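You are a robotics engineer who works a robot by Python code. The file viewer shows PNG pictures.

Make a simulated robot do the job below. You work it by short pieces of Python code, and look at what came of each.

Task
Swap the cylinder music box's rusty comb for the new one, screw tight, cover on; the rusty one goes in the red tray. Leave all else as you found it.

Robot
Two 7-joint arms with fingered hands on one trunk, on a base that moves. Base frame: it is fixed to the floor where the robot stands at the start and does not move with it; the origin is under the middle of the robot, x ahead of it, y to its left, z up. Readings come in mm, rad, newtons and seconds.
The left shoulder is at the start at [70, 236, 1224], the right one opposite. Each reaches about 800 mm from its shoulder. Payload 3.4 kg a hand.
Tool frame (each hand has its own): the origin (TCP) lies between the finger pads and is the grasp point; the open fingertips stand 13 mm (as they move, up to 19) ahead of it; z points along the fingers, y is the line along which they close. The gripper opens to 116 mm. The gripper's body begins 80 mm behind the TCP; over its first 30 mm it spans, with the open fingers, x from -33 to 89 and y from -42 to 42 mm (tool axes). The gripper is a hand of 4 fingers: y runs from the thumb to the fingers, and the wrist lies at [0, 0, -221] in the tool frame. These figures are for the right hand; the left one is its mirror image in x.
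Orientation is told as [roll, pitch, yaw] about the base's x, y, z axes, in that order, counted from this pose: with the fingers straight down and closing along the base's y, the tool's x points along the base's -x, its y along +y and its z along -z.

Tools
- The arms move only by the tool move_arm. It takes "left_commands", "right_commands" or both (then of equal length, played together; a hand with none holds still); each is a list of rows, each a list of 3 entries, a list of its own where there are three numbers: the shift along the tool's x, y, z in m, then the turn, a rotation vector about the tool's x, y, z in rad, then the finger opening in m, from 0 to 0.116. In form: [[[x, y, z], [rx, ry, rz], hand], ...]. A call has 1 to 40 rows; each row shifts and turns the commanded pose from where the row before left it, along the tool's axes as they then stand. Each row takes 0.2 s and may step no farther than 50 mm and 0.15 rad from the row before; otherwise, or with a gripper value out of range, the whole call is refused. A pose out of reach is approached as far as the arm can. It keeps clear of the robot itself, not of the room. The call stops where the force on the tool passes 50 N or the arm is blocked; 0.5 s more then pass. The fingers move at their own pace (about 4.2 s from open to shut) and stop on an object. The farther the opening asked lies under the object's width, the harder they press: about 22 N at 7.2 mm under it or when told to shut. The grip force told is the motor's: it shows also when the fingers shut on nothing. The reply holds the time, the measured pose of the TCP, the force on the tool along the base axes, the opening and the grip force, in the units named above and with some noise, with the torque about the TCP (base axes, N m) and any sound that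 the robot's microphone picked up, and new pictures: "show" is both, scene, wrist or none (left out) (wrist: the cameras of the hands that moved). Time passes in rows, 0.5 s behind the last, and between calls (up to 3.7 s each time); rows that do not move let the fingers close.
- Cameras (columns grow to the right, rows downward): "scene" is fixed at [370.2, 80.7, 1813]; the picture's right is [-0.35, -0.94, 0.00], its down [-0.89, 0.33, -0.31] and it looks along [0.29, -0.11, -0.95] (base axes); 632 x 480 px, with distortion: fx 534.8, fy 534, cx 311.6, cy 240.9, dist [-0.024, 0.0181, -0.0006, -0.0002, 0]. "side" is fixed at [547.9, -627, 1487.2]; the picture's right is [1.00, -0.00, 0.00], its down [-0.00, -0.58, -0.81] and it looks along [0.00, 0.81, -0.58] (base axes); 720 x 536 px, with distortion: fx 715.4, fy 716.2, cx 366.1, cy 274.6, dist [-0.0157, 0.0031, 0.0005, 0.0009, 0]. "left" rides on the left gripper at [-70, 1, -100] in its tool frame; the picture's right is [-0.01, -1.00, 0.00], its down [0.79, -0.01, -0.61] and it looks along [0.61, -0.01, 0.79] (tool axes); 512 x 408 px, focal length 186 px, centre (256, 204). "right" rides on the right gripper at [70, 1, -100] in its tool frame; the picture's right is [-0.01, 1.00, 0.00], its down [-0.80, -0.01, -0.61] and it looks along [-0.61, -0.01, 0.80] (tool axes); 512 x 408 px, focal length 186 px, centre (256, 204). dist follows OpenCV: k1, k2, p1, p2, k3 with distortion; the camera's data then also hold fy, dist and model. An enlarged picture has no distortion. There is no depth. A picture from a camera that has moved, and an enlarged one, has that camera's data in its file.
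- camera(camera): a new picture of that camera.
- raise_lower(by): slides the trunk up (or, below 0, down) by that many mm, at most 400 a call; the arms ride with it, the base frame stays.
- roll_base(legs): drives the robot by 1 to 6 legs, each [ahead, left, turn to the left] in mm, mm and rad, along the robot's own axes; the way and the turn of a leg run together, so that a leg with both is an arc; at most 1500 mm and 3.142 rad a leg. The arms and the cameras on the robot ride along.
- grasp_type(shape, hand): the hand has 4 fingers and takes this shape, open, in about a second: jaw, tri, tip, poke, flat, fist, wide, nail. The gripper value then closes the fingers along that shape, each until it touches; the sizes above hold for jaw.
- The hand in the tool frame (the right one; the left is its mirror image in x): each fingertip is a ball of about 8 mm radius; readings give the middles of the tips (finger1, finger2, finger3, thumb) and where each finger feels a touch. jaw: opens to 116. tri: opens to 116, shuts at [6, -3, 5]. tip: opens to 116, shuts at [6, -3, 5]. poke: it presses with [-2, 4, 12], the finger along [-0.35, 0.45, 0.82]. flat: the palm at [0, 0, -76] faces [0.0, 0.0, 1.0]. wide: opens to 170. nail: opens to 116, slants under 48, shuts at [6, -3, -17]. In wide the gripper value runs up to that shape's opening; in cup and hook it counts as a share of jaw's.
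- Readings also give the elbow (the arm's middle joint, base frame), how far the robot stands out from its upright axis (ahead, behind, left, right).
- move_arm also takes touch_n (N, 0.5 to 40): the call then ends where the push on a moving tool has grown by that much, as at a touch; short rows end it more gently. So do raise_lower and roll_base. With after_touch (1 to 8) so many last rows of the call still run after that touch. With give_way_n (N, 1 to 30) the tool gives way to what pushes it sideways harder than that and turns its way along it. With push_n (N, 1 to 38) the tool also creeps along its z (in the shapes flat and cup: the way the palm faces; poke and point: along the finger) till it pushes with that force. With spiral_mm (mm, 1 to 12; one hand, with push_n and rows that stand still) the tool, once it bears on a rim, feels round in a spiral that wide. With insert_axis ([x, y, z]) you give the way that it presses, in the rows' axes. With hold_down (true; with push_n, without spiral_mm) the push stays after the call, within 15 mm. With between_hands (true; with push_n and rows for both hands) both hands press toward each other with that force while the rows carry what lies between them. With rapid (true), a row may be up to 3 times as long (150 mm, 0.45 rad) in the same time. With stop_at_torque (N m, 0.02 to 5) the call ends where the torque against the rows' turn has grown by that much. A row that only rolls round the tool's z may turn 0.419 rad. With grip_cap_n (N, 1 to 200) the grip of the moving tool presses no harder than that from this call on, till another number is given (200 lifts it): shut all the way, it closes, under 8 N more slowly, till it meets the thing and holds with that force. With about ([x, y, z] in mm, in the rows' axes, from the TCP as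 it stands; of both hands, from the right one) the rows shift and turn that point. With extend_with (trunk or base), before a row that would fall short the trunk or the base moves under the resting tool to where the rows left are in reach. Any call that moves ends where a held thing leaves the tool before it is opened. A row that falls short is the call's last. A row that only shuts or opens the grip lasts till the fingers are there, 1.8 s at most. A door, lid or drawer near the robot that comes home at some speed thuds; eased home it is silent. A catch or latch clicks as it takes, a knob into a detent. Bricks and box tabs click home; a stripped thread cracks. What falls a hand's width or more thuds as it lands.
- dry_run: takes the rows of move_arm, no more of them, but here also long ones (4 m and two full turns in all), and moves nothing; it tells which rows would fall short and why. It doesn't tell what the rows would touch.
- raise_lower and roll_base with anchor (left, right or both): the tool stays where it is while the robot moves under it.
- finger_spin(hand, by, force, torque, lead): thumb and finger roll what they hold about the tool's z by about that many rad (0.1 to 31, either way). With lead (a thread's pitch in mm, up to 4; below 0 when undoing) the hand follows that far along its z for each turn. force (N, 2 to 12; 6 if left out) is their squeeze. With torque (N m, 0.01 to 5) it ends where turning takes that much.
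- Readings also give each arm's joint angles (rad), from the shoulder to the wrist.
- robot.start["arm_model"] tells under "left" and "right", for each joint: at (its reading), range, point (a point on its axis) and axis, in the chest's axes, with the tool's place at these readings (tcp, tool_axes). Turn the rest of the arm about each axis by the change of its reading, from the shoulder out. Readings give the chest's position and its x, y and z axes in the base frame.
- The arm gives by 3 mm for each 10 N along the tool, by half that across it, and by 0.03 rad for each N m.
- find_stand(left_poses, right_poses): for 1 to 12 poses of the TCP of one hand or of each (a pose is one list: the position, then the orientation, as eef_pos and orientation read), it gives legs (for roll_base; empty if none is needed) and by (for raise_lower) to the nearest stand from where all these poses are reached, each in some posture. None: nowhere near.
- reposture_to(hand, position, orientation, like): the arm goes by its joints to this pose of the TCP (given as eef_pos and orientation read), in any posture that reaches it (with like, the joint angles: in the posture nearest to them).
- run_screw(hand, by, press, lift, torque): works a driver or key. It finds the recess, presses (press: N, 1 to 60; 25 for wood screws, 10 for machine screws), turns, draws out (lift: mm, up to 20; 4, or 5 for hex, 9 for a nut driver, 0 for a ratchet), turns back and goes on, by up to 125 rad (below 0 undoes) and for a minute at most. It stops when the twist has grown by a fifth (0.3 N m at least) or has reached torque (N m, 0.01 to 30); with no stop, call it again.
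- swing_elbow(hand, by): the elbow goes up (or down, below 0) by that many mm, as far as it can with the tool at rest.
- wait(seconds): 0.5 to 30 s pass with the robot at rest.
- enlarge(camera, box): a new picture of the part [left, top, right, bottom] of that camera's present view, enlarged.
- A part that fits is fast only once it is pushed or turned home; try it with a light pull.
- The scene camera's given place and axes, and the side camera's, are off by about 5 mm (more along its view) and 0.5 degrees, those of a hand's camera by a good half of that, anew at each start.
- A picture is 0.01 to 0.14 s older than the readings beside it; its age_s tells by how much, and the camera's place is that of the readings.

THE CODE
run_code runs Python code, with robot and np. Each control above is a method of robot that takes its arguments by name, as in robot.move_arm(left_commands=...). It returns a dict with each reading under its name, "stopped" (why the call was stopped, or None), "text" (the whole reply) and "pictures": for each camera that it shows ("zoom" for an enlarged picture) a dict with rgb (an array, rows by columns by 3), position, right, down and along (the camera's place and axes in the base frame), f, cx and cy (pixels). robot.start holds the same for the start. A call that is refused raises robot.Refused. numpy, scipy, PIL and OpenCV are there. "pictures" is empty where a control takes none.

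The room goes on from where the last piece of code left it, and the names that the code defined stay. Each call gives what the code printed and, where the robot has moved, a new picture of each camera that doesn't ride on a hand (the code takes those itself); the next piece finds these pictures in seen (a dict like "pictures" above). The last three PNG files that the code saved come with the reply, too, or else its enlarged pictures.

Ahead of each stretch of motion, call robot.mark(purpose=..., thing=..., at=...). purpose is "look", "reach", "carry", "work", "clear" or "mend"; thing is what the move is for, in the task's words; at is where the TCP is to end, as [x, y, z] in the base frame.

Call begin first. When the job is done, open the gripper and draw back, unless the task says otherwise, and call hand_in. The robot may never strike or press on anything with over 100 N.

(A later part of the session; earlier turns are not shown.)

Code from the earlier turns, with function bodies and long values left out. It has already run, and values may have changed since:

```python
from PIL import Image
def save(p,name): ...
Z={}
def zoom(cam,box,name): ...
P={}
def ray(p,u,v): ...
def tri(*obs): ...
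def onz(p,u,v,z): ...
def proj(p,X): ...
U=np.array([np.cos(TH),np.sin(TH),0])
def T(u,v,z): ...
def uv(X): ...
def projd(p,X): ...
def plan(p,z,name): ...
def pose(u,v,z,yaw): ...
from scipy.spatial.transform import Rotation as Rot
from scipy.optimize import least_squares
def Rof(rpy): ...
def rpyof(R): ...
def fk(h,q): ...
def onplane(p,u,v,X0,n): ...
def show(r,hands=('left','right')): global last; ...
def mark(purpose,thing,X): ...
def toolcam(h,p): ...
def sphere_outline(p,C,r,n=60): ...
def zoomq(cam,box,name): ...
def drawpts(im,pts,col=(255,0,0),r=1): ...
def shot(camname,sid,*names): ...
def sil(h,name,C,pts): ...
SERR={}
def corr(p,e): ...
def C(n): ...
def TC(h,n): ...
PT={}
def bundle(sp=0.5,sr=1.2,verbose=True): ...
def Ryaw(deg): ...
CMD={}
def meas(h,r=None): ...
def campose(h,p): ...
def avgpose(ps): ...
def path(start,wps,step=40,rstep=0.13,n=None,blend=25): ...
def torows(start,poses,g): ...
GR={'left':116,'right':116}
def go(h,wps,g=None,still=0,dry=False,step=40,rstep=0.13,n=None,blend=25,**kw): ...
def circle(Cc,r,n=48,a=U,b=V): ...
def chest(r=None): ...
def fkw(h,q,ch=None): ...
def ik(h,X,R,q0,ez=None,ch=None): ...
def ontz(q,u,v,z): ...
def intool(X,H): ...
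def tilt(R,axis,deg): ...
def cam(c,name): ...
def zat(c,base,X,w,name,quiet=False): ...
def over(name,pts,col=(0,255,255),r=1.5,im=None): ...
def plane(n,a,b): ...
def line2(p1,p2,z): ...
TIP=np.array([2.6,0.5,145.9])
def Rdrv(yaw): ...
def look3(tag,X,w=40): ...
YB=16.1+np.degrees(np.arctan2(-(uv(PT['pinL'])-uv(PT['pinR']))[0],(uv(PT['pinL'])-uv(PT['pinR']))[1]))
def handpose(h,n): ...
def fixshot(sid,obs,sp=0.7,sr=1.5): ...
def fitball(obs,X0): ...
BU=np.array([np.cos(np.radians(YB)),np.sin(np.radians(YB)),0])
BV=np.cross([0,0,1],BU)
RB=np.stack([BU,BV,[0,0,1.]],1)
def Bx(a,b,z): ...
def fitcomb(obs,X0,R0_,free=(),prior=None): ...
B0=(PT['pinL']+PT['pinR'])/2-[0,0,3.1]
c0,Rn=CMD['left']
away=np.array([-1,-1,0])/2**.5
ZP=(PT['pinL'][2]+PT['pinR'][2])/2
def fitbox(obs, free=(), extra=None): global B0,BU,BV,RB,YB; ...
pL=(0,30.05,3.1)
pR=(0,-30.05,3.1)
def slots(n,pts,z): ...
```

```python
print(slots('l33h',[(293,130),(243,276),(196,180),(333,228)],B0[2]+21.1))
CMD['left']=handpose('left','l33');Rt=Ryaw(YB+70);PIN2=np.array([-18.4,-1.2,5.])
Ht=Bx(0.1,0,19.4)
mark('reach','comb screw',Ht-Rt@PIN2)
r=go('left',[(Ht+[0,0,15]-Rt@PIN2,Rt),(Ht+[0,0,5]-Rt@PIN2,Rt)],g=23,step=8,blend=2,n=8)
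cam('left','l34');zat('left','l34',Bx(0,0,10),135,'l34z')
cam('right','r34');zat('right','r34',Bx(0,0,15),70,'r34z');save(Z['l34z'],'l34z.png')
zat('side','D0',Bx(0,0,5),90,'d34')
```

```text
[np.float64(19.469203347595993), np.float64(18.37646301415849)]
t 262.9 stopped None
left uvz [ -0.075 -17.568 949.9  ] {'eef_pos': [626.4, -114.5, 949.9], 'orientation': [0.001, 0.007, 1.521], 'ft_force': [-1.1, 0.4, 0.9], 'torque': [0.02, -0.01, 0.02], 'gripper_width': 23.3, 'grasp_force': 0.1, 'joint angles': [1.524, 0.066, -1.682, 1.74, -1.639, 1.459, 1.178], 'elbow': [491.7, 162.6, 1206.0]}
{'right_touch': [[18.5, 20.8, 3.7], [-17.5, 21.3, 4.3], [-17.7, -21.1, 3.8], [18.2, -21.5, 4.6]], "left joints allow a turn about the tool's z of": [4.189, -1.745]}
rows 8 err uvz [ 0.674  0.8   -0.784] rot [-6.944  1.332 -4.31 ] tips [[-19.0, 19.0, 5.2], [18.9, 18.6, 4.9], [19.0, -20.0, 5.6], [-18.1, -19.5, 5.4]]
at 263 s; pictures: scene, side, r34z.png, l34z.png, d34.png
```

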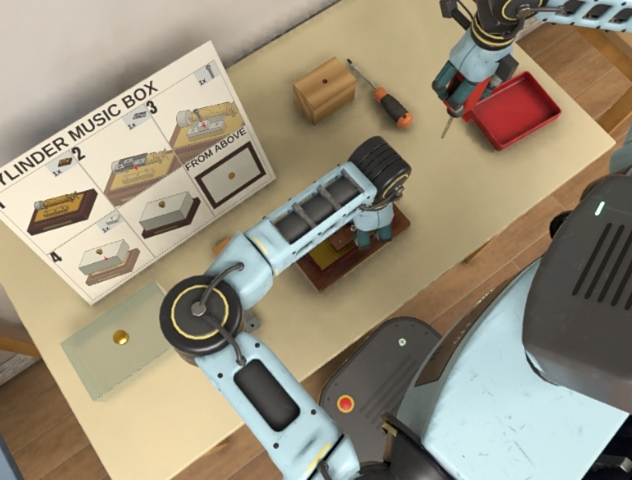

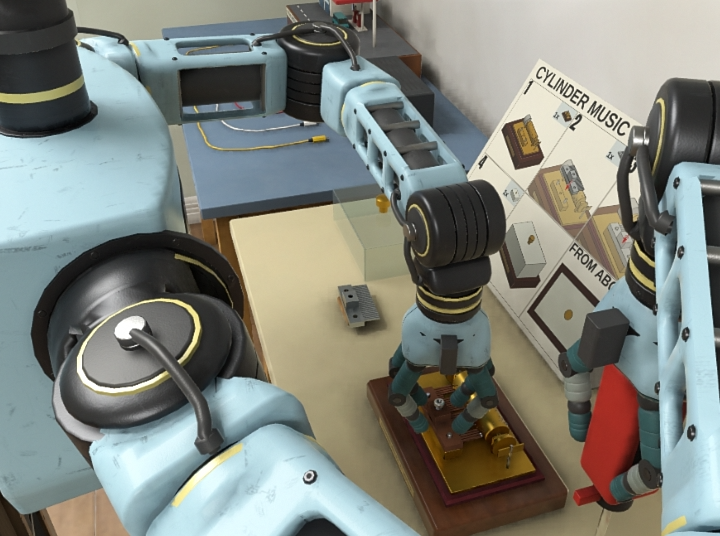

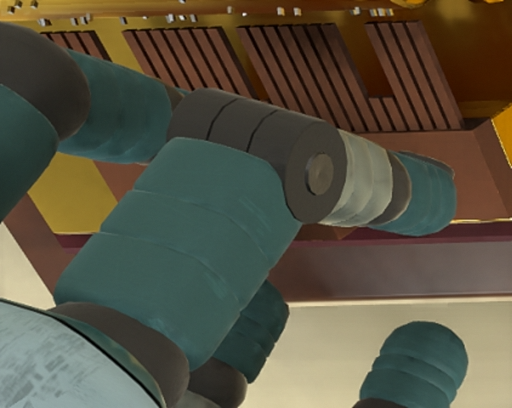

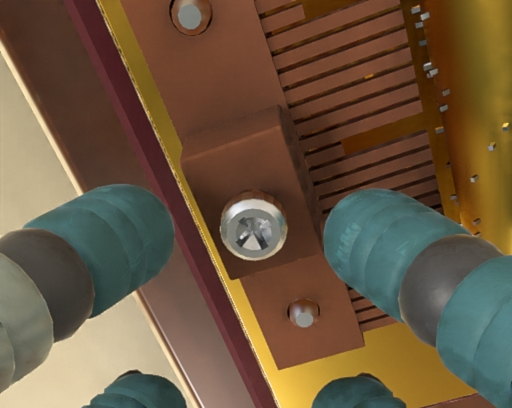

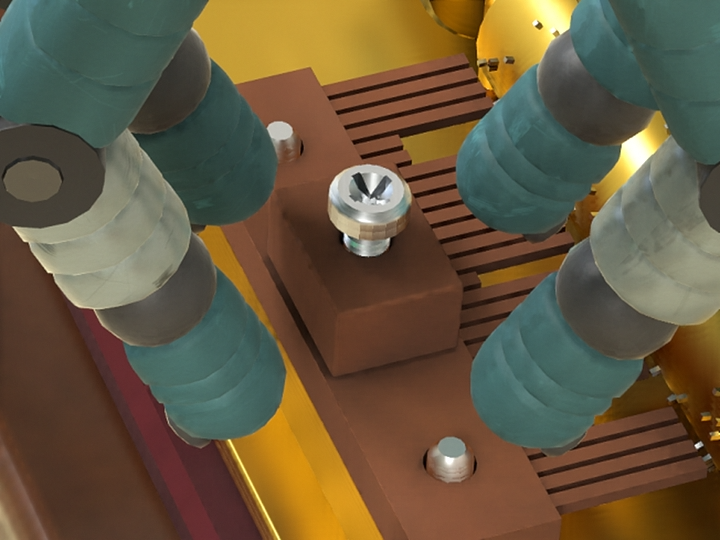

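```python
e=fitbox([('l33z',pL,122.5,89.5),('r33z',pL,157,186),('l33z',pR,369,290),('d33',pR,451,446),('r33z',pR,427,178),('d34',pL,280,130),('l34z',pL,190,17),('l34z',pR,305,319.5)],['l33','r33','l34'],[('l33z',260.5,227.5),('r33z',239,213),('d34',370,189),('l34z',253.5,233)])
HL=handpose('left','l34');print('pinch',RB.T@(HL[0]+HL[1]@PIN2-B0),rpyof(HL[1]))
Ht=Bx(e[0],e[1],18.9);CMD['left']=(HL[0],Rt)
r=go('left',[(HL[0]+Ht-(HL[0]+HL[1]@PIN2),Rt)],step=3)
cam('left','l35');zat('left','l35',Bx(0,0,10),135,'l35z');zat('side','D0',Bx(0,0,5),90,'d35')
```

```text
box [  6.225  -1.491 921.284] 17.315604226182007 extra [-0.01   0.014 20.781] res [ 0.2  0.3 -1.  -0.6  0.4  0.3  0.3  0.8  0.3 -0.2 -0.9 -0.7 -0.  -0.3 -0.2  0.4 -0.4 -0.6  0.8  0.9  0.4 -0.3  0.2  0. ]
pinch [ 0.585  0.543 24.306] [0.002 0.006 1.522]
t 264.0 stopped None
left uvz [ -2.577 -18.303 946.4  ] {'eef_pos': [624.2, -115.9, 946.4], 'orientation': [-0.003, 0.007, 1.519], 'ft_force': [0.4, 0.7, -0.8], 'torque': [0.0, 0.01, 0.01], 'gripper_width': 23.3, 'grasp_force': 0.1, 'joint angles': [1.515, 0.063, -1.691, 1.74, -1.648, 1.45, 1.182], 'elbow': [497.7, 164.6, 1204.1]}
{'right_touch': [[19.1, 20.7, 4.9], [-17.0, 21.3, 4.5], [-17.1, -21.0, 4.1], [17.7, -20.5, 3.7]], "left joints allow a turn about the tool's z of": [4.189, -1.745]}
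rows 3 err uvz [-1.714  0.169  1.109] rot [-7.138 -2.656 -6.296] tips [[-19.0, 19.0, 5.2], [18.9, 18.6, 4.9], [19.0, -20.0, 5.6], [-18.1, -19.5, 5.4]]
at 264 s; pictures: scene, side, l35.png, l35z.png, d35.png
```

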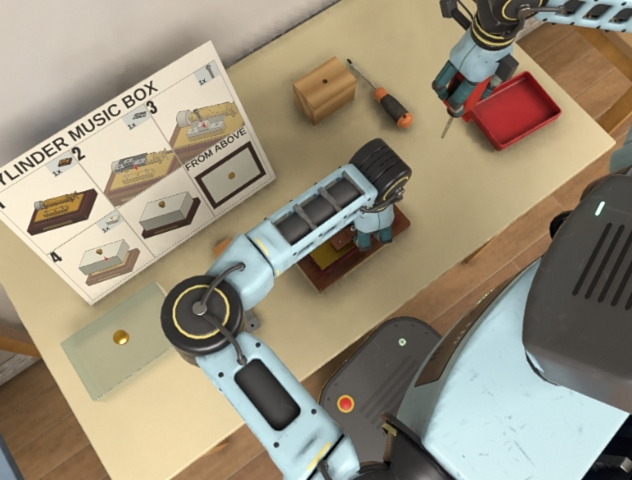

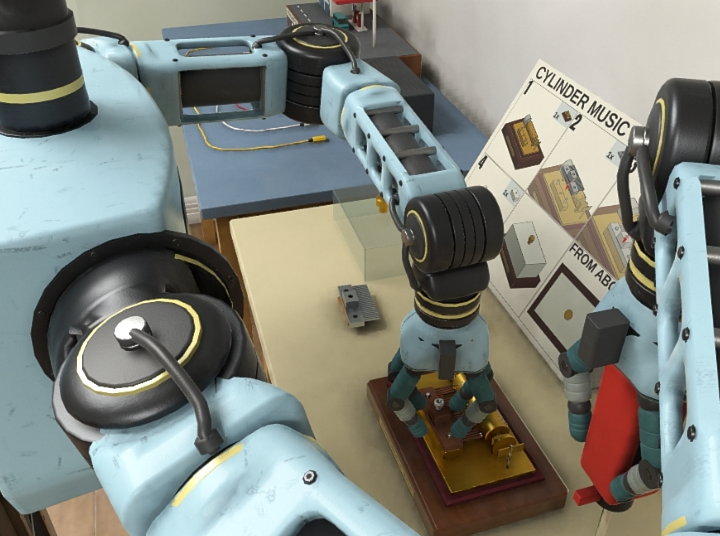

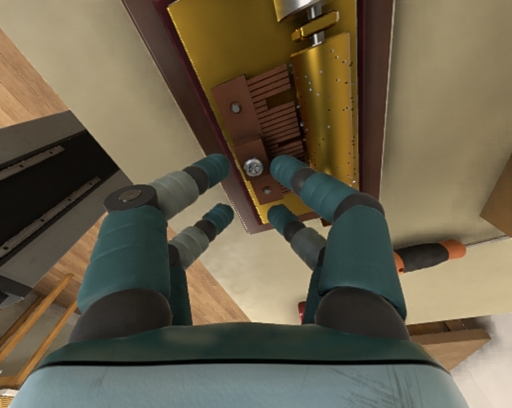

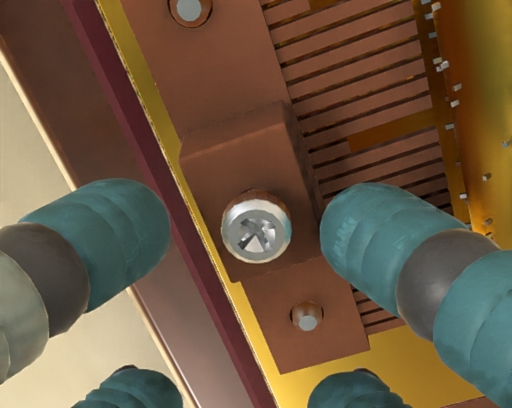

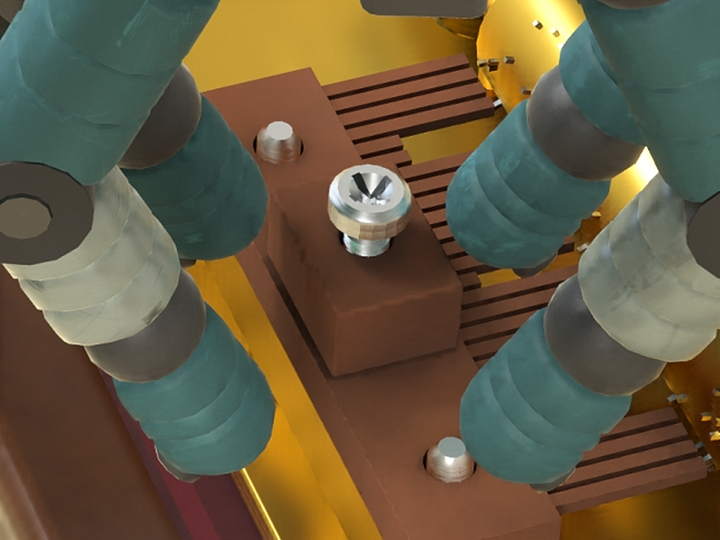

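```python
print(fixshot('l35',[('l35z',Bx(*pL),188,9),('l35z',Bx(*pR),308,323),('l35z',Bx(0,0,20.8),256.5,236)]))
HL=handpose('left','l35');hx=intool(Bx(0,0,19.5),HL);print('head in tool',hx)
mark('work','comb screw',Bx(0,0,21)-Ryaw(YB+115)@PIN2)
r=go('left',[],g=0,still=7,grip_cap_n=7)
def twist(deg,up,n):
    w=np.minimum(np.minimum(np.arange(n)+1,n-np.arange(n))/2,1);w=w/w.sum()
    r=robot.move_arm(left_commands=[[[0,0,-float(a*up/1000)],[0,0,-float(a*np.radians(deg))],GR['left']/1000] for a in w],about=[float(hx[0]),float(hx[1]),5.0]);show(r,['left']);print(r['left_fingertips']);return r
r=twist(45,1.2,8)
cam('left','l36');zat('left','l36',Bx(0,0,10),135,'l36z');zat('side','D0',Bx(0,0,5),90,'d36')
```

```text
(array([-0.159, -0.109, -0.381, -0.115, -0.142,  0.289]), array([ 0.354, -0.256, -0.069,  0.69 , -0.361, -0.306]))
head in tool [-18.924  -1.844   4.584]
t 266.8 stopped None
left uvz [ -2.878 -17.904 946.6  ] {'eef_pos': [623.8, -115.6, 946.6], 'orientation': [0.001, 0.006, 1.522], 'ft_force': [-1.2, 0.7, 2.0], 'torque': [0.01, 0.09, 0.03], 'gripper_width': 7.0, 'grasp_force': 6.9, 'joint angles': [1.517, 0.065, -1.691, 1.74, -1.646, 1.452, 1.182], 'elbow': [497.7, 164.6, 1204.1]}
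{'left_mean force': [-0.37, -0.17, 1.38], 'left_touch': [[-19.6, 4.5, 6.6], None, None, [-18.7, -7.4, 5.6]], 'right_mean force': [0.05, 0.04, -3.38], 'right_touch': [[19.0, 21.0, 3.7], [-18.0, 20.4, 3.7], [-16.8, -20.6, 4.0], [18.5, -21.2, 4.4]], "left joints allow a turn about the tool's z of": [4.189, -1.745]}
rows 7 err uvz [-2.015  0.568  1.309] rot [-5.946  1.282 -3.31 ] tips [[-19.1, 8.1, 5.3], [18.6, 4.6, 4.5], [19.2, -6.3, 4.1], [-18.4, -13.8, 3.7]]
t 268.8 stopped None
left uvz [ 12.515 -19.745 946.5  ] {'eef_pos': [639.1, -113.1, 946.5], 'orientation': [0.003, 0.005, 2.307], 'ft_force': [-1.3, -0.2, -0.5], 'torque': [0.02, 0.04, -0.03], 'gripper_width': 6.9, 'grasp_force': 7.3, 'joint angles': [1.499, 0.054, -1.669, 1.682, -1.655, 1.47, 1.918], 'elbow': [492.9, 157.8, 1201.7]}
{'left_touch': [[-18.2, 4.2, 7.0], None, None, [-19.3, -7.6, 4.4]], 'right_touch': [[19.0, 20.9, 3.7], [-17.3, 20.7, 4.4], [-16.6, -21.0, 3.4], [18.0, -21.8, 3.8]], "left joints allow a turn about the tool's z of": [4.887, -1.047]}
[[-18.3, 8.3, 5.1], [18.6, 4.6, 4.5], [19.2, -6.3, 4.1], [-17.6, -12.5, 4.6]]
at 269 s; pictures: scene, side, l36.png, l36z.png, d36.png
```

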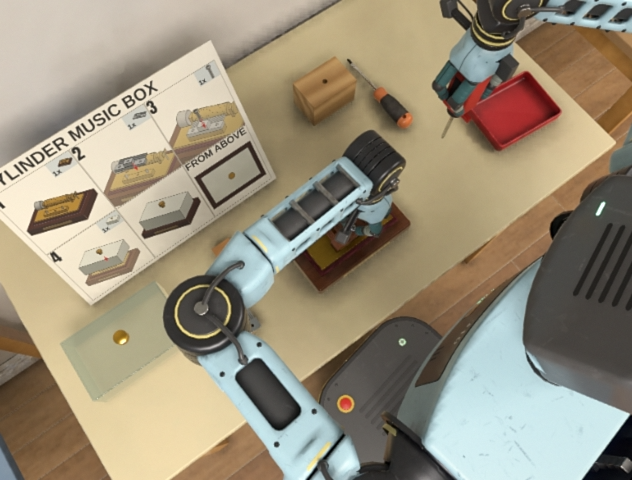

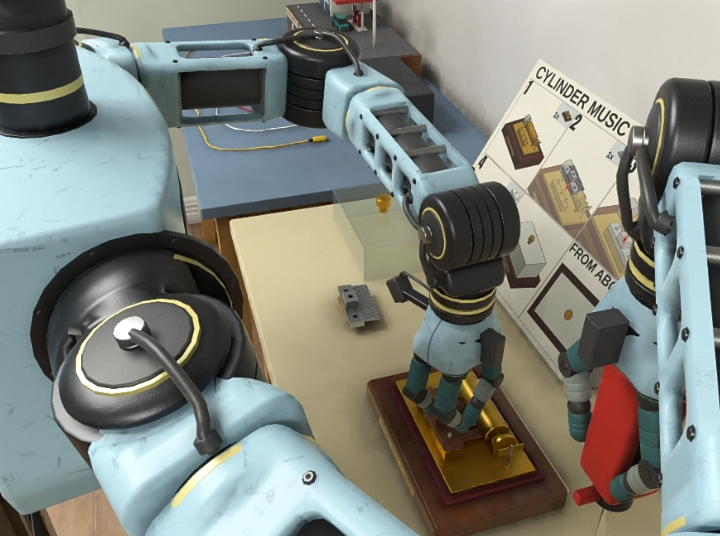

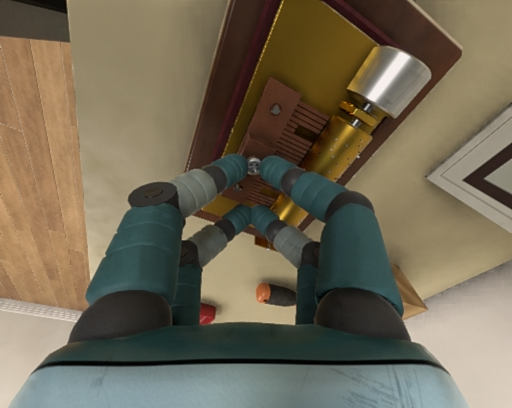

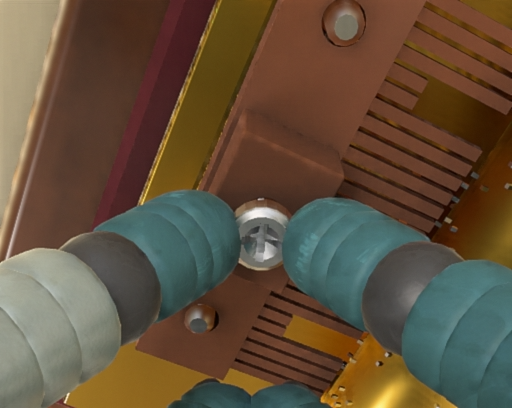

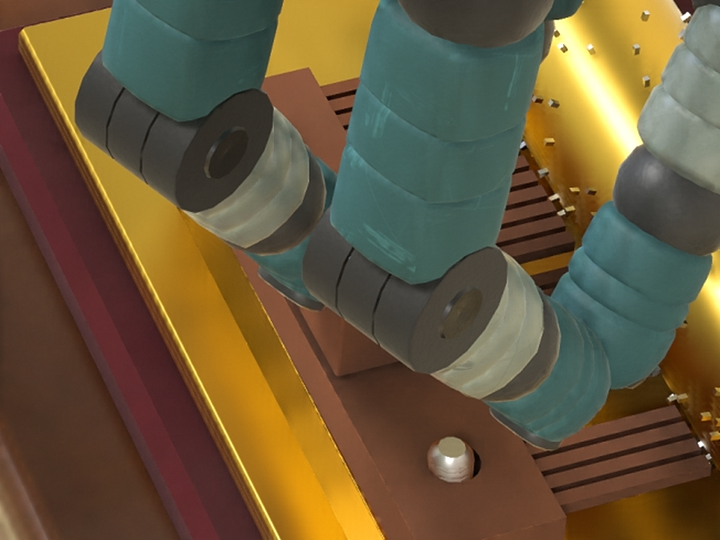

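```python
Rs=Rdrv(YB+90);H=Bx(0,0,20.6+20)-Rs@TIP
red=H+Rs@np.array([-31,0.3,43.])
Rp2=tilt(Ryaw(YB+90),BU,-58);UP=np.array([19,-0.5,5.])
Pp=red+(8+30)*BV-Rp2@UP;print(uv(H),uv(Pp))
mark('mend',"driver's direction bar",Pp)
CMD['left']=avgpose([meas('left'),campose('left',P['l36'])])
r=go('left',[],g=21,still=3)
c0,Rn=CMD['left']
wp=[(c0+[0,0,35],Rn),(Pp,Rp2)]
go('left',wp+[(Pp-42*BV,Rp2)],dry=True,blend=10)
```

```text
[   5.965   -0.063 1107.801] [   3.605   83.557 1051.586]
t 270.4 stopped None
left uvz [ 12.955 -19.664 946.4  ] {'eef_pos': [639.5, -112.9, 946.4], 'orientation': [0.001, 0.005, 2.305], 'ft_force': [0.8, -0.8, 0.3], 'torque': [0.0, 0.02, 0.02], 'gripper_width': 21.4, 'grasp_force': 0.0, 'joint angles': [1.499, 0.054, -1.67, 1.684, -1.656, 1.47, 1.918], 'elbow': [492.9, 157.8, 1201.7]}
{'left_mean force': [-0.48, 0.02, -0.03], 'right_mean force': [0.28, -0.12, -3.19], 'right_touch': [[19.4, 21.0, 3.9], [-17.0, 21.5, 4.5], [-17.7, -20.2, 3.9], [17.7, -20.8, 3.7]], "left joints allow a turn about the tool's z of": [4.887, -1.047]}
rows 3 err uvz [-0.411  0.041 -1.06 ] rot [ 2.214 -1.677 -1.927] tips [[-19.0, 18.9, 4.8], [19.0, 18.2, 5.5], [18.7, -17.7, 4.5], [-17.9, -19.5, 5.4]]
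12 every row is in reach
left fingertips at the last pose, as now bent (base frame): [[593.0, -57.0, 1032.0], [599.0, -76.0, 1065.0], [634.0, -64.0, 1065.0], [630.0, -46.0, 1033.0]]
at 270 s; pictures: scene, side
```

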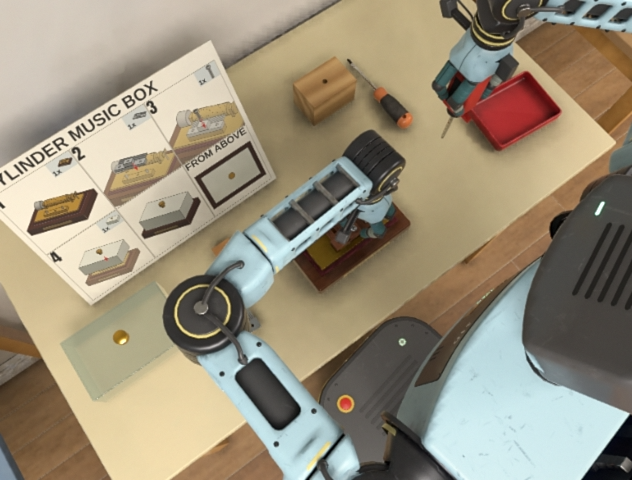

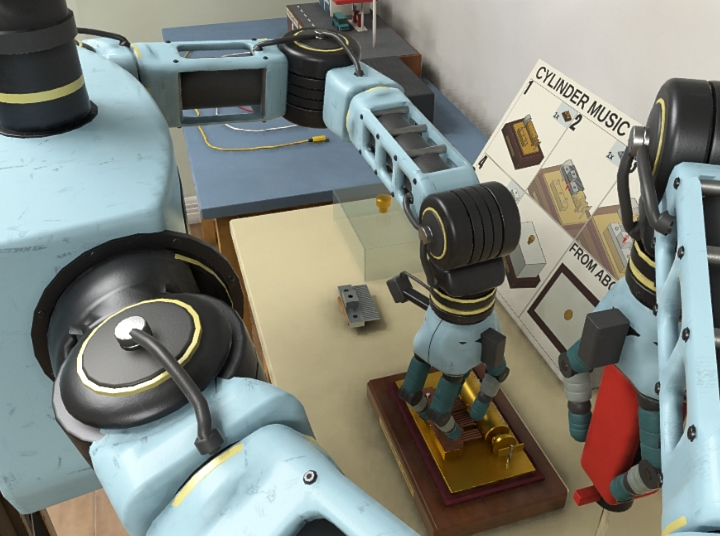

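```python
def go(h,wps,g=None,still=0,dry=False,step=40,rstep=0.13,n=None,blend=25,gdelay=0,**kw):
    g=GR[h] if g is None else g
    ps=path(CMD[h],wps,step,rstep,n,blend) if wps else [];ps=ps+[ps[-1] if ps else CMD[h]]*still
    rows=torows(CMD[h],ps,[GR[h] if i<gdelay else g for i in range(len(ps))])
    if dry:
        t=robot.dry_run(**{h+'_commands':rows})['text'];print(len(rows),t);return 'every row is in reach' in t
    r=robot.move_arm(**{h+'_commands':rows},**kw);GR[h]=g;show(r,[h]);m=meas(h)
    print('rows',len(rows),'err uvz',uv(m[0])-uv(ps[-1][0]),'rot',1000*Rot.from_matrix(m[1]@ps[-1][1].T).as_rotvec(),'tips',r[h+'_fingertips'])
    CMD[h]=ps[-1] if not r['stopped'] else m
    return r
r=go('left',wp,blend=10,g=0,gdelay=4)
mark('reach','comb screw',H)
CMD['right']=avgpose([meas('right'),handpose('right','r33'),handpose('right','r34')])
wp=[(H-25*BV,Rs),(H,Rs)]
if go('right',wp,dry=True,blend=8): r=go('right',wp,blend=8)
cam('right','r37');cam('left','l37');H37=avgpose([meas('right'),campose('right',P['r37'])]);red=H37[0]+H37[1]@np.array([-31,0.3,43.])
zat('left','l37',red,110,'l37z',True);Image.fromarray(over('l37z',[red+a*BU+[0,0,b] for a in(-4,4) for b in(-4,4)],(0,255,255),2)).save('o.png')
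zat('scene','S0',red,70,'s37')
```

```text
t 273.9 stopped None
left uvz [   3.356   83.026 1050.4  ] {'eef_pos': [601.8, -16.9, 1050.4], 'orientation': [-0.004, 1.01, 1.87], 'ft_force': [0.5, 0.0, 0.6], 'torque': [0.02, 0.04, 0.02], 'gripper_width': 0.2, 'grasp_force': 2.7, 'joint angles': [1.066, 1.03, -1.203, 2.157, -1.103, 0.887, 0.679], 'elbow': [278.5, 315.5, 1153.5]}
{'right_touch': [[19.4, 20.2, 4.1], [-16.8, 20.6, 4.5], [-17.0, -20.5, 5.2], [17.6, -21.0, 3.5]], "left joints allow a turn about the tool's z of": [3.665, -2.443]}
rows 11 err uvz [-0.249 -0.531 -1.186] rot [ 2.817 -1.35   0.379] tips [[-19.7, 5.9, 5.0], [18.2, 6.7, 4.5], [19.0, -5.0, 5.2], [-18.5, -6.2, 5.4]]
14 every row is in reach
right fingertips at the last pose, as now bent (base frame): [[608.0, -122.0, 1103.0], [597.0, -85.0, 1103.0], [646.0, -70.0, 1103.0], [657.0, -105.0, 1103.0]]
t 278.0 stopped None
right uvz [   5.826    0.712 1107.8  ] {'eef_pos': [627.0, -95.3, 1107.8], 'orientation': [-0.005, -0.002, 1.869], 'ft_force': [0.1, 0.2, -2.8], 'torque': [0.03, 0.01, 0.0], 'gripper_width': 38.9, 'grasp_force': 22.1, 'joint angles': [1.869, 0.588, -1.503, 2.079, -1.248, 1.648, 1.665], 'elbow': [714.7, -389.3, 1295.5]}
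{'right_touch': [[19.3, 21.2, 3.9], [-17.3, 20.5, 4.0], [-17.3, -20.5, 4.1], [17.3, -20.2, 4.0]], "right joints allow a turn about the tool's z of": [1.396, -4.712]}
rows 14 err uvz [-0.139  0.776 -0.001] rot [-5.731 -1.774 -4.031] tips [[18.9, 26.1, 4.0], [-19.3, 26.1, 4.2], [-18.7, -26.5, 4.7], [17.6, -26.0, 4.1]]
at 278 s; pictures: scene, side, l37.png, o.png, s37.png
```

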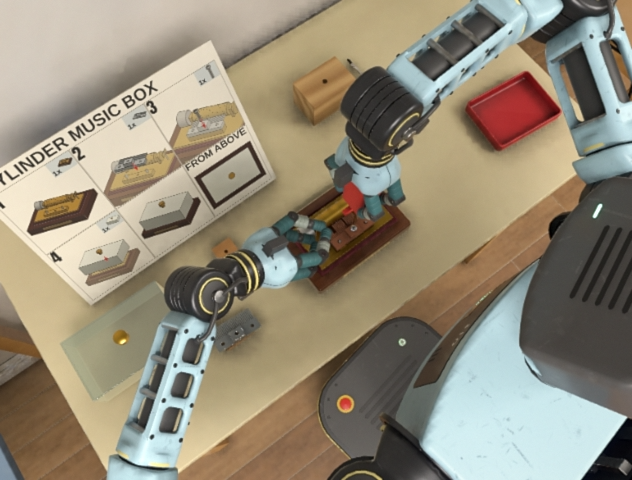

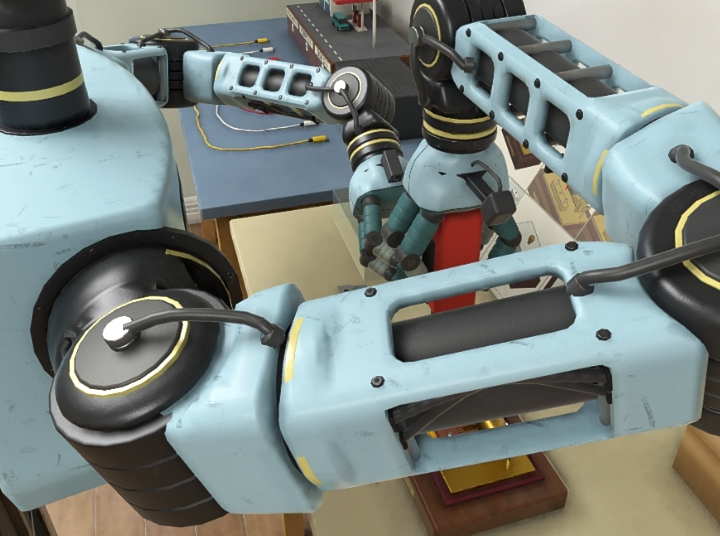

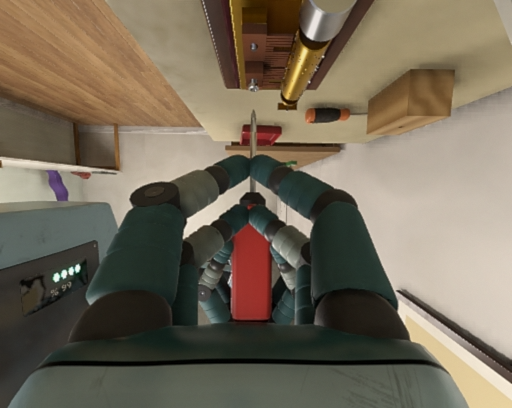

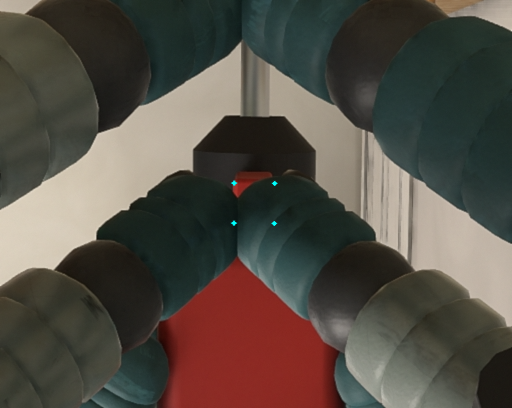

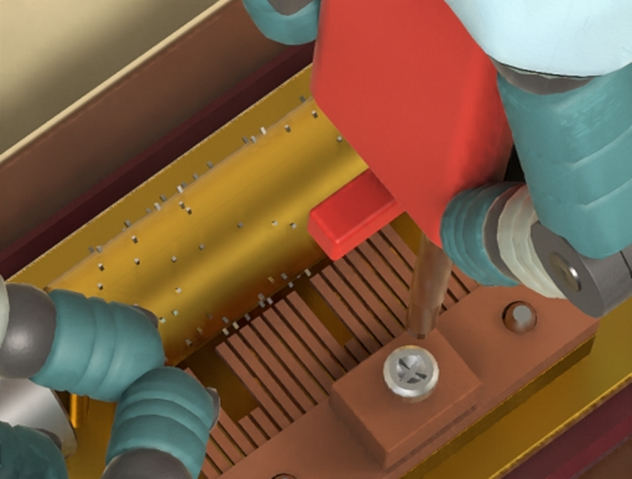

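```python
c0=CMD['left'][0]+2.2*BU
mark('work',"driver's direction bar",c0-41*BV)
r=go('left',[(c0-20*BV,Rp2),(c0-41*BV,Rp2)],step=4,blend=4,touch_n=6)
cam('right','r38');zoom('right',[215,105,295,170],'r38z');shot('right','r38','r38z')
if r.get('heard'):
    mark('clear',"driver's direction bar",c0+5*BV)
    r=go('left',[(c0+5*BV,Rp2)],step=25)
    look3('39',Bx(0,0,28),50)
```

```text
t 281.0 stopped None
left uvz [   5.688   41.344 1050.7  ] {'eef_pos': [615.6, -56.3, 1050.7], 'orientation': [-0.002, 1.01, 1.87], 'ft_force': [0.3, 0.0, -0.4], 'torque': [0.02, 0.05, 0.02], 'gripper_width': 0.2, 'grasp_force': 2.9, 'joint angles': [1.108, 0.901, -1.255, 2.152, -1.227, 0.836, 0.827], 'elbow': [313.4, 306.7, 1145.5]}
{'right_touch': [[19.1, 21.2, 4.2], [-17.7, 21.6, 4.0], [-17.0, -20.1, 4.8], [19.0, -20.6, 4.1]], "left joints allow a turn about the tool's z of": [3.84, -3.491], 'heard': 'click'}
rows 12 err uvz [-0.986 -1.269 -0.886] rot [ 2.503 -0.336 -1.316] tips [[-19.3, 6.5, 3.7], [19.4, 7.5, 4.7], [18.7, -5.3, 4.2], [-19.6, -5.8, 3.9]]
t 282.2 stopped None
left uvz [   3.028   88.741 1052.6  ] {'eef_pos': [599.9, -11.5, 1052.6], 'orientation': [-0.002, 1.01, 1.87], 'ft_force': [0.0, 0.4, 0.1], 'torque': [0.04, -0.02, -0.03], 'gripper_width': 0.3, 'grasp_force': 2.5, 'joint angles': [1.058, 1.042, -1.185, 2.159, -1.093, 0.901, 0.67], 'elbow': [276.9, 314.1, 1153.0]}
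{'right_touch': [[19.5, 20.8, 4.5], [-16.8, 20.5, 3.8], [-17.1, -20.7, 4.2], [17.8, -20.4, 3.8]], "left joints allow a turn about the tool's z of": [3.665, -2.443]}
rows 3 err uvz [-2.67   0.138  1.014] rot [ 2.503 -0.336 -1.316] tips [[-18.4, 6.0, 4.8], [19.4, 7.5, 4.7], [18.7, -5.3, 4.2], [-19.1, -6.6, 4.0]]
at 282 s; pictures: scene, side, a39.png, b39.png, c39.png
```

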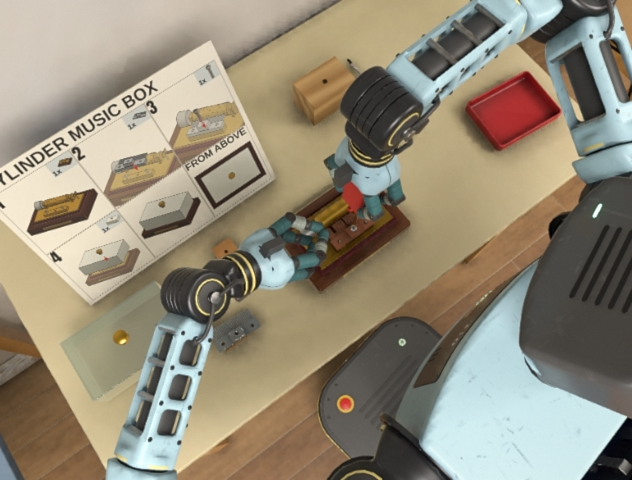

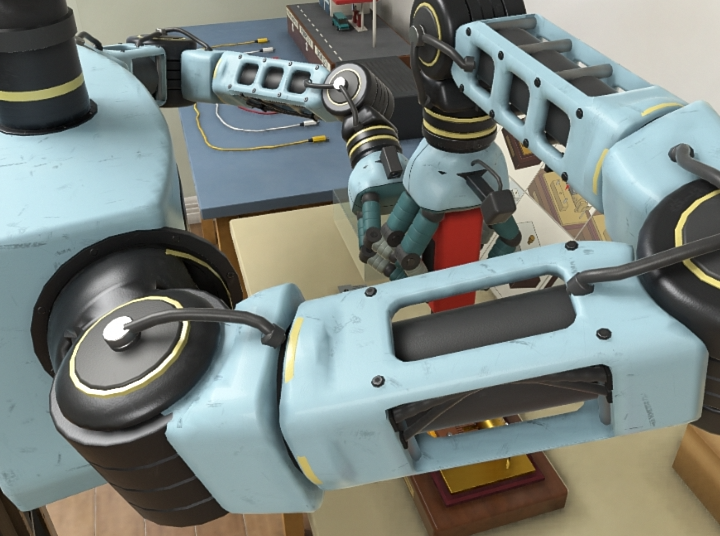

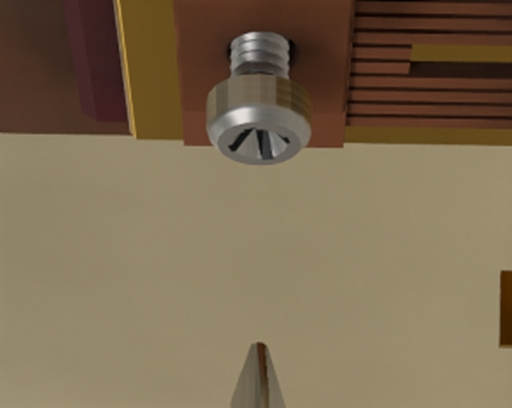

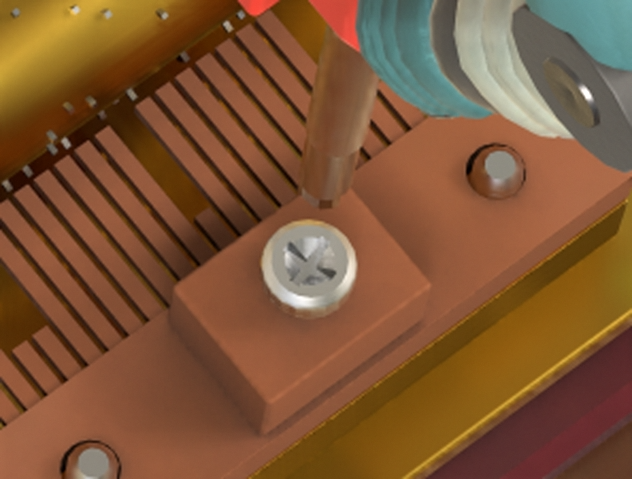

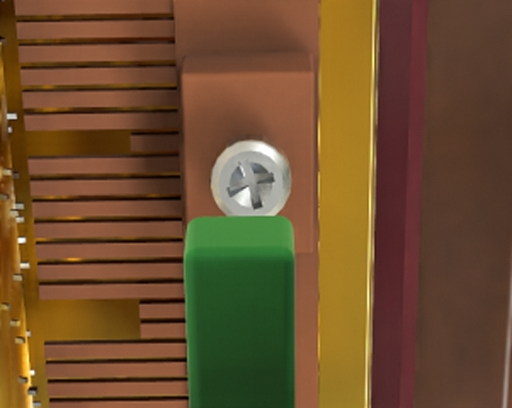

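```python
Hd=Bx(0,0,20.7)
print(fixshot('l39',[('l39s',Hd,259,144)]),projd(C('s39'),Hd))
X,e=tri((C('l39s'),260,343),(C('s39'),325,207));d=RB.T@(X-Hd);print(d,e)
CMD['right']=(CMD['right'][0],Rs);H1=CMD['right'][0]-(X-Hd)+[0,0,5]
mark('reach','comb screw',H1)
r=go('right',[(H1,Rs)],step=8)
look3('40',Bx(0,0,24),45)
```

```text
(array([-0.139, -0.795, -0.488,  0.989, -0.128, -0.067]), array([-0.028, -0.169])) [309.152 264.889]
[ 0.007 -0.096 19.736] [0.3, 0.3]
t 283.2 stopped None
right uvz [   5.593    0.988 1093.3  ] {'eef_pos': [626.7, -95.1, 1093.3], 'orientation': [-0.005, -0.002, 1.869], 'ft_force': [0.5, 0.3, -3.4], 'torque': [-0.01, 0.04, 0.0], 'gripper_width': 38.9, 'grasp_force': 20.9, 'joint angles': [1.845, 0.592, -1.525, 2.094, -1.283, 1.623, 1.67], 'elbow': [712.1, -388.3, 1289.3]}
{'right_touch': [[19.6, 21.1, 4.4], [-16.6, 21.4, 4.6], [-17.1, -20.8, 4.4], [17.0, -21.1, 3.9]], "right joints allow a turn about the tool's z of": [1.396, -4.712]}
rows 3 err uvz [-0.362  0.955  0.235] rot [-5.731 -1.774 -4.031] tips [[18.9, 26.1, 4.0], [-19.3, 26.1, 4.2], [-18.7, -26.5, 4.7], [17.6, -26.0, 4.1]]
at 283 s; pictures: scene, side, a40.png, b40.png, c40.png
```

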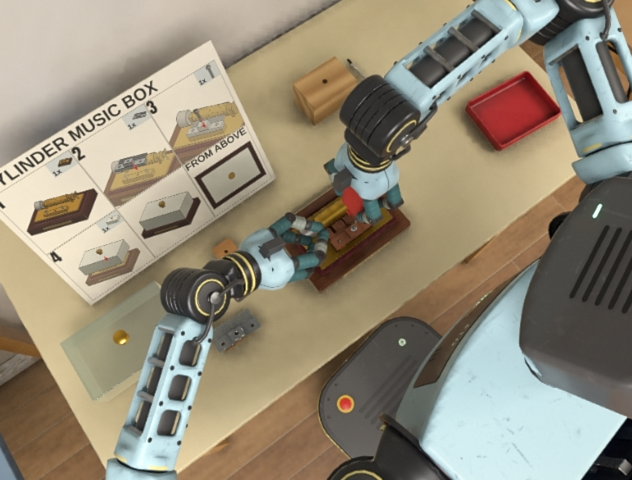

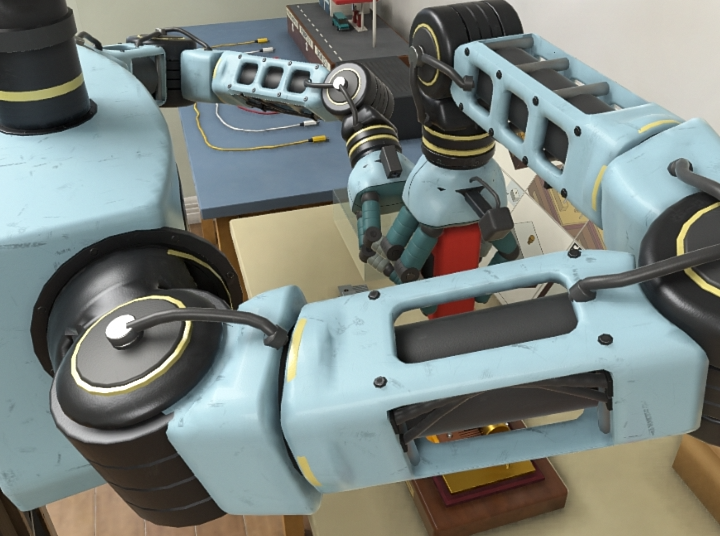

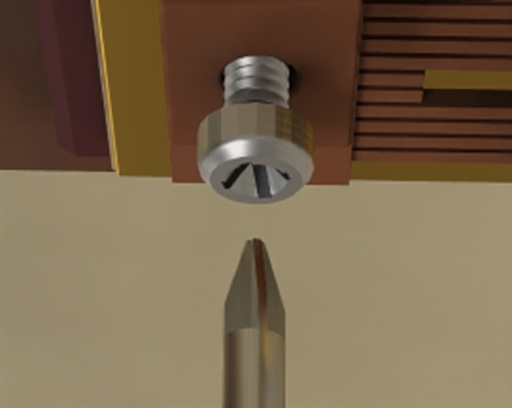

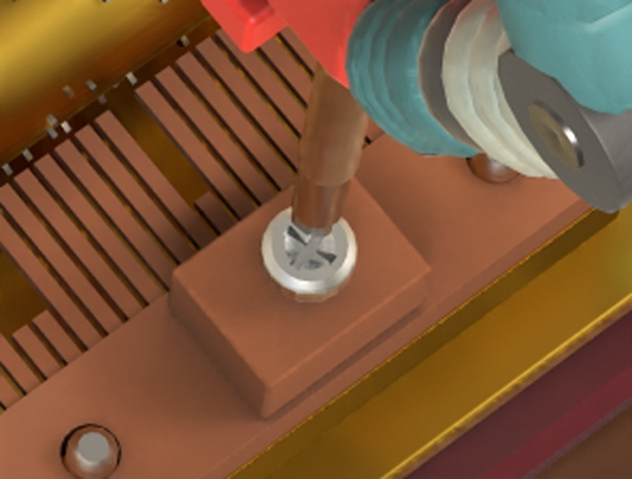

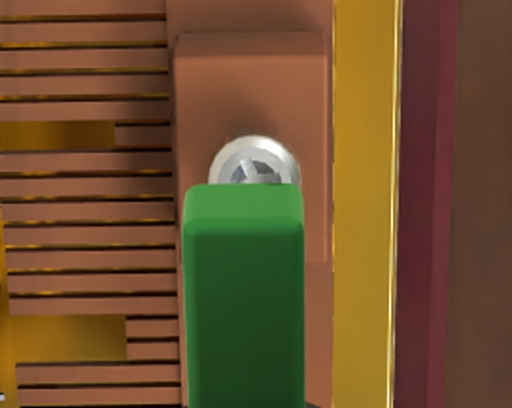

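```python
mark('work','comb screw',H1)
r=robot.run_screw(hand='right',by=-30,press=15,lift=4);show(r,['right'])
look3('41',Bx(0,0,24),45)
```

```text
t 304.8 stopped the driver has come to a stand: the screw is home, or wants a harder push
right uvz [   9.391    3.326 1084.2  ] {'eef_pos': [629.7, -91.8, 1084.2], 'orientation': [0.025, 0.008, 1.795], 'ft_force': [0.2, -1.0, -5.6], 'torque': [-0.03, 0.01, -0.31], 'gripper_width': 37.3, 'grasp_force': 22.3, 'joint angles': [1.824, 0.578, -1.541, 2.059, -1.283, 1.623, 1.721], 'elbow': [716.3, -383.9, 1285.9]}
{'right_touch': [[17.4, 23.1, 3.9], [-17.7, 19.1, 4.1], [-15.0, -21.8, 4.4], [19.6, -18.7, 3.4]], 'heard': 'click', 'turned': 0.0}
at 305 s; pictures: scene, side, a41.png, b41.png, c41.png
```

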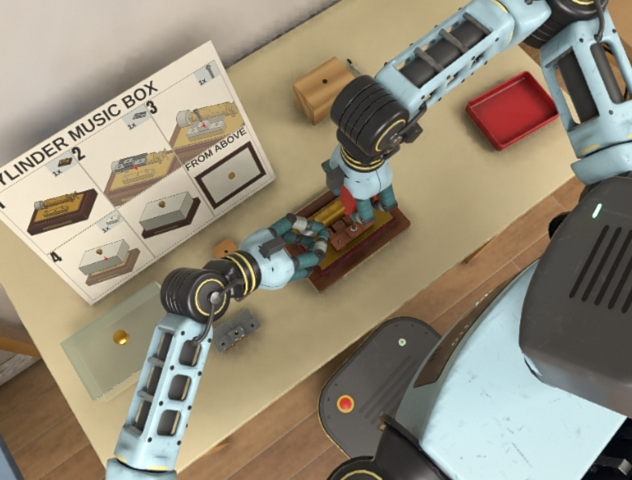

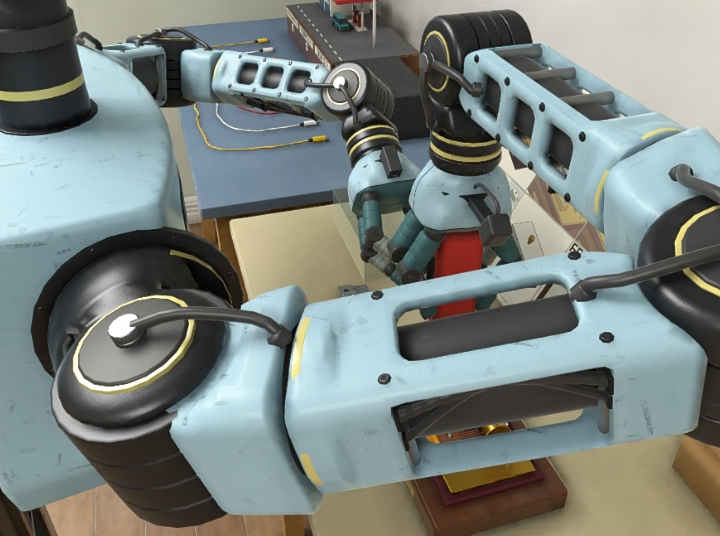

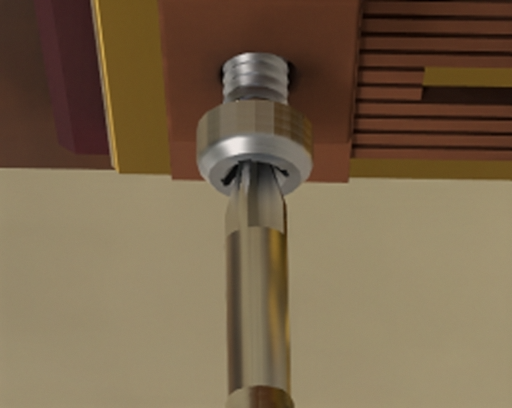

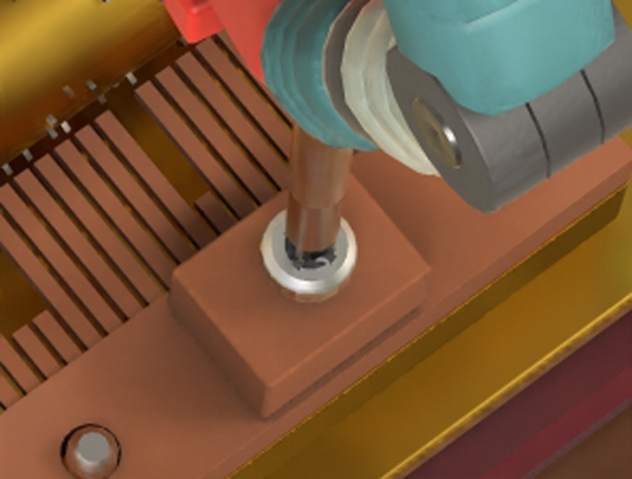

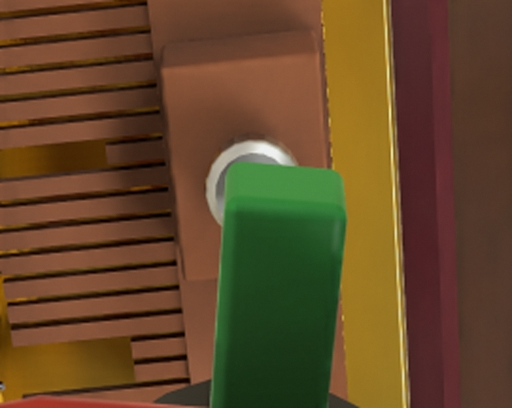

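```python
H41=avgpose([meas('right'),campose('right',P['r41'])]);CMD['right']=H41
tp=H41[0]+H41[1]@TIP;print('tip',RB.T@(tp-B0))
R3=Rdrv(np.degrees(1.795)-8);seat=Bx(0,0,16.2)
mark('mend','comb screw',seat-R3@TIP)
r=go('right',[(seat-R3@TIP,R3)],step=1.5,rstep=0.03,still=2)
look3('42',Bx(0,0,24),45)
```

```text
tip [-0.49   0.624 17.013]
t 307.0 stopped None
right uvz [   5.194    0.687 1084.2  ] {'eef_pos': [626.4, -95.5, 1084.2], 'orientation': [-0.004, -0.009, 1.666], 'ft_force': [0.2, 0.5, -2.4], 'torque': [0.04, 0.09, 0.01], 'gripper_width': 37.5, 'grasp_force': 21.8, 'joint angles': [1.84, 0.6, -1.546, 2.107, -1.299, 1.6, 1.873], 'elbow': [712.7, -388.9, 1285.3]}
{'left_mean force': [-0.02, -0.25, 0.02], 'right_mean force': [-0.34, 0.74, -3.33], 'right_touch': [[18.1, 21.7, 4.5], [-18.0, 20.3, 4.0], [-14.8, -21.6, 3.3], [19.1, -20.3, 3.6]], "right joints allow a turn about the tool's z of": [1.92, -4.887]}
rows 9 err uvz [-1.085  0.728  0.799] rot [ 0.907  1.086 10.615] tips [[19.6, 27.0, 3.9], [-18.5, 23.9, 3.8], [-18.7, -26.5, 4.7], [19.0, -25.6, 3.8]]
at 307 s; pictures: scene, side, a42.png, b42.png, c42.png
```

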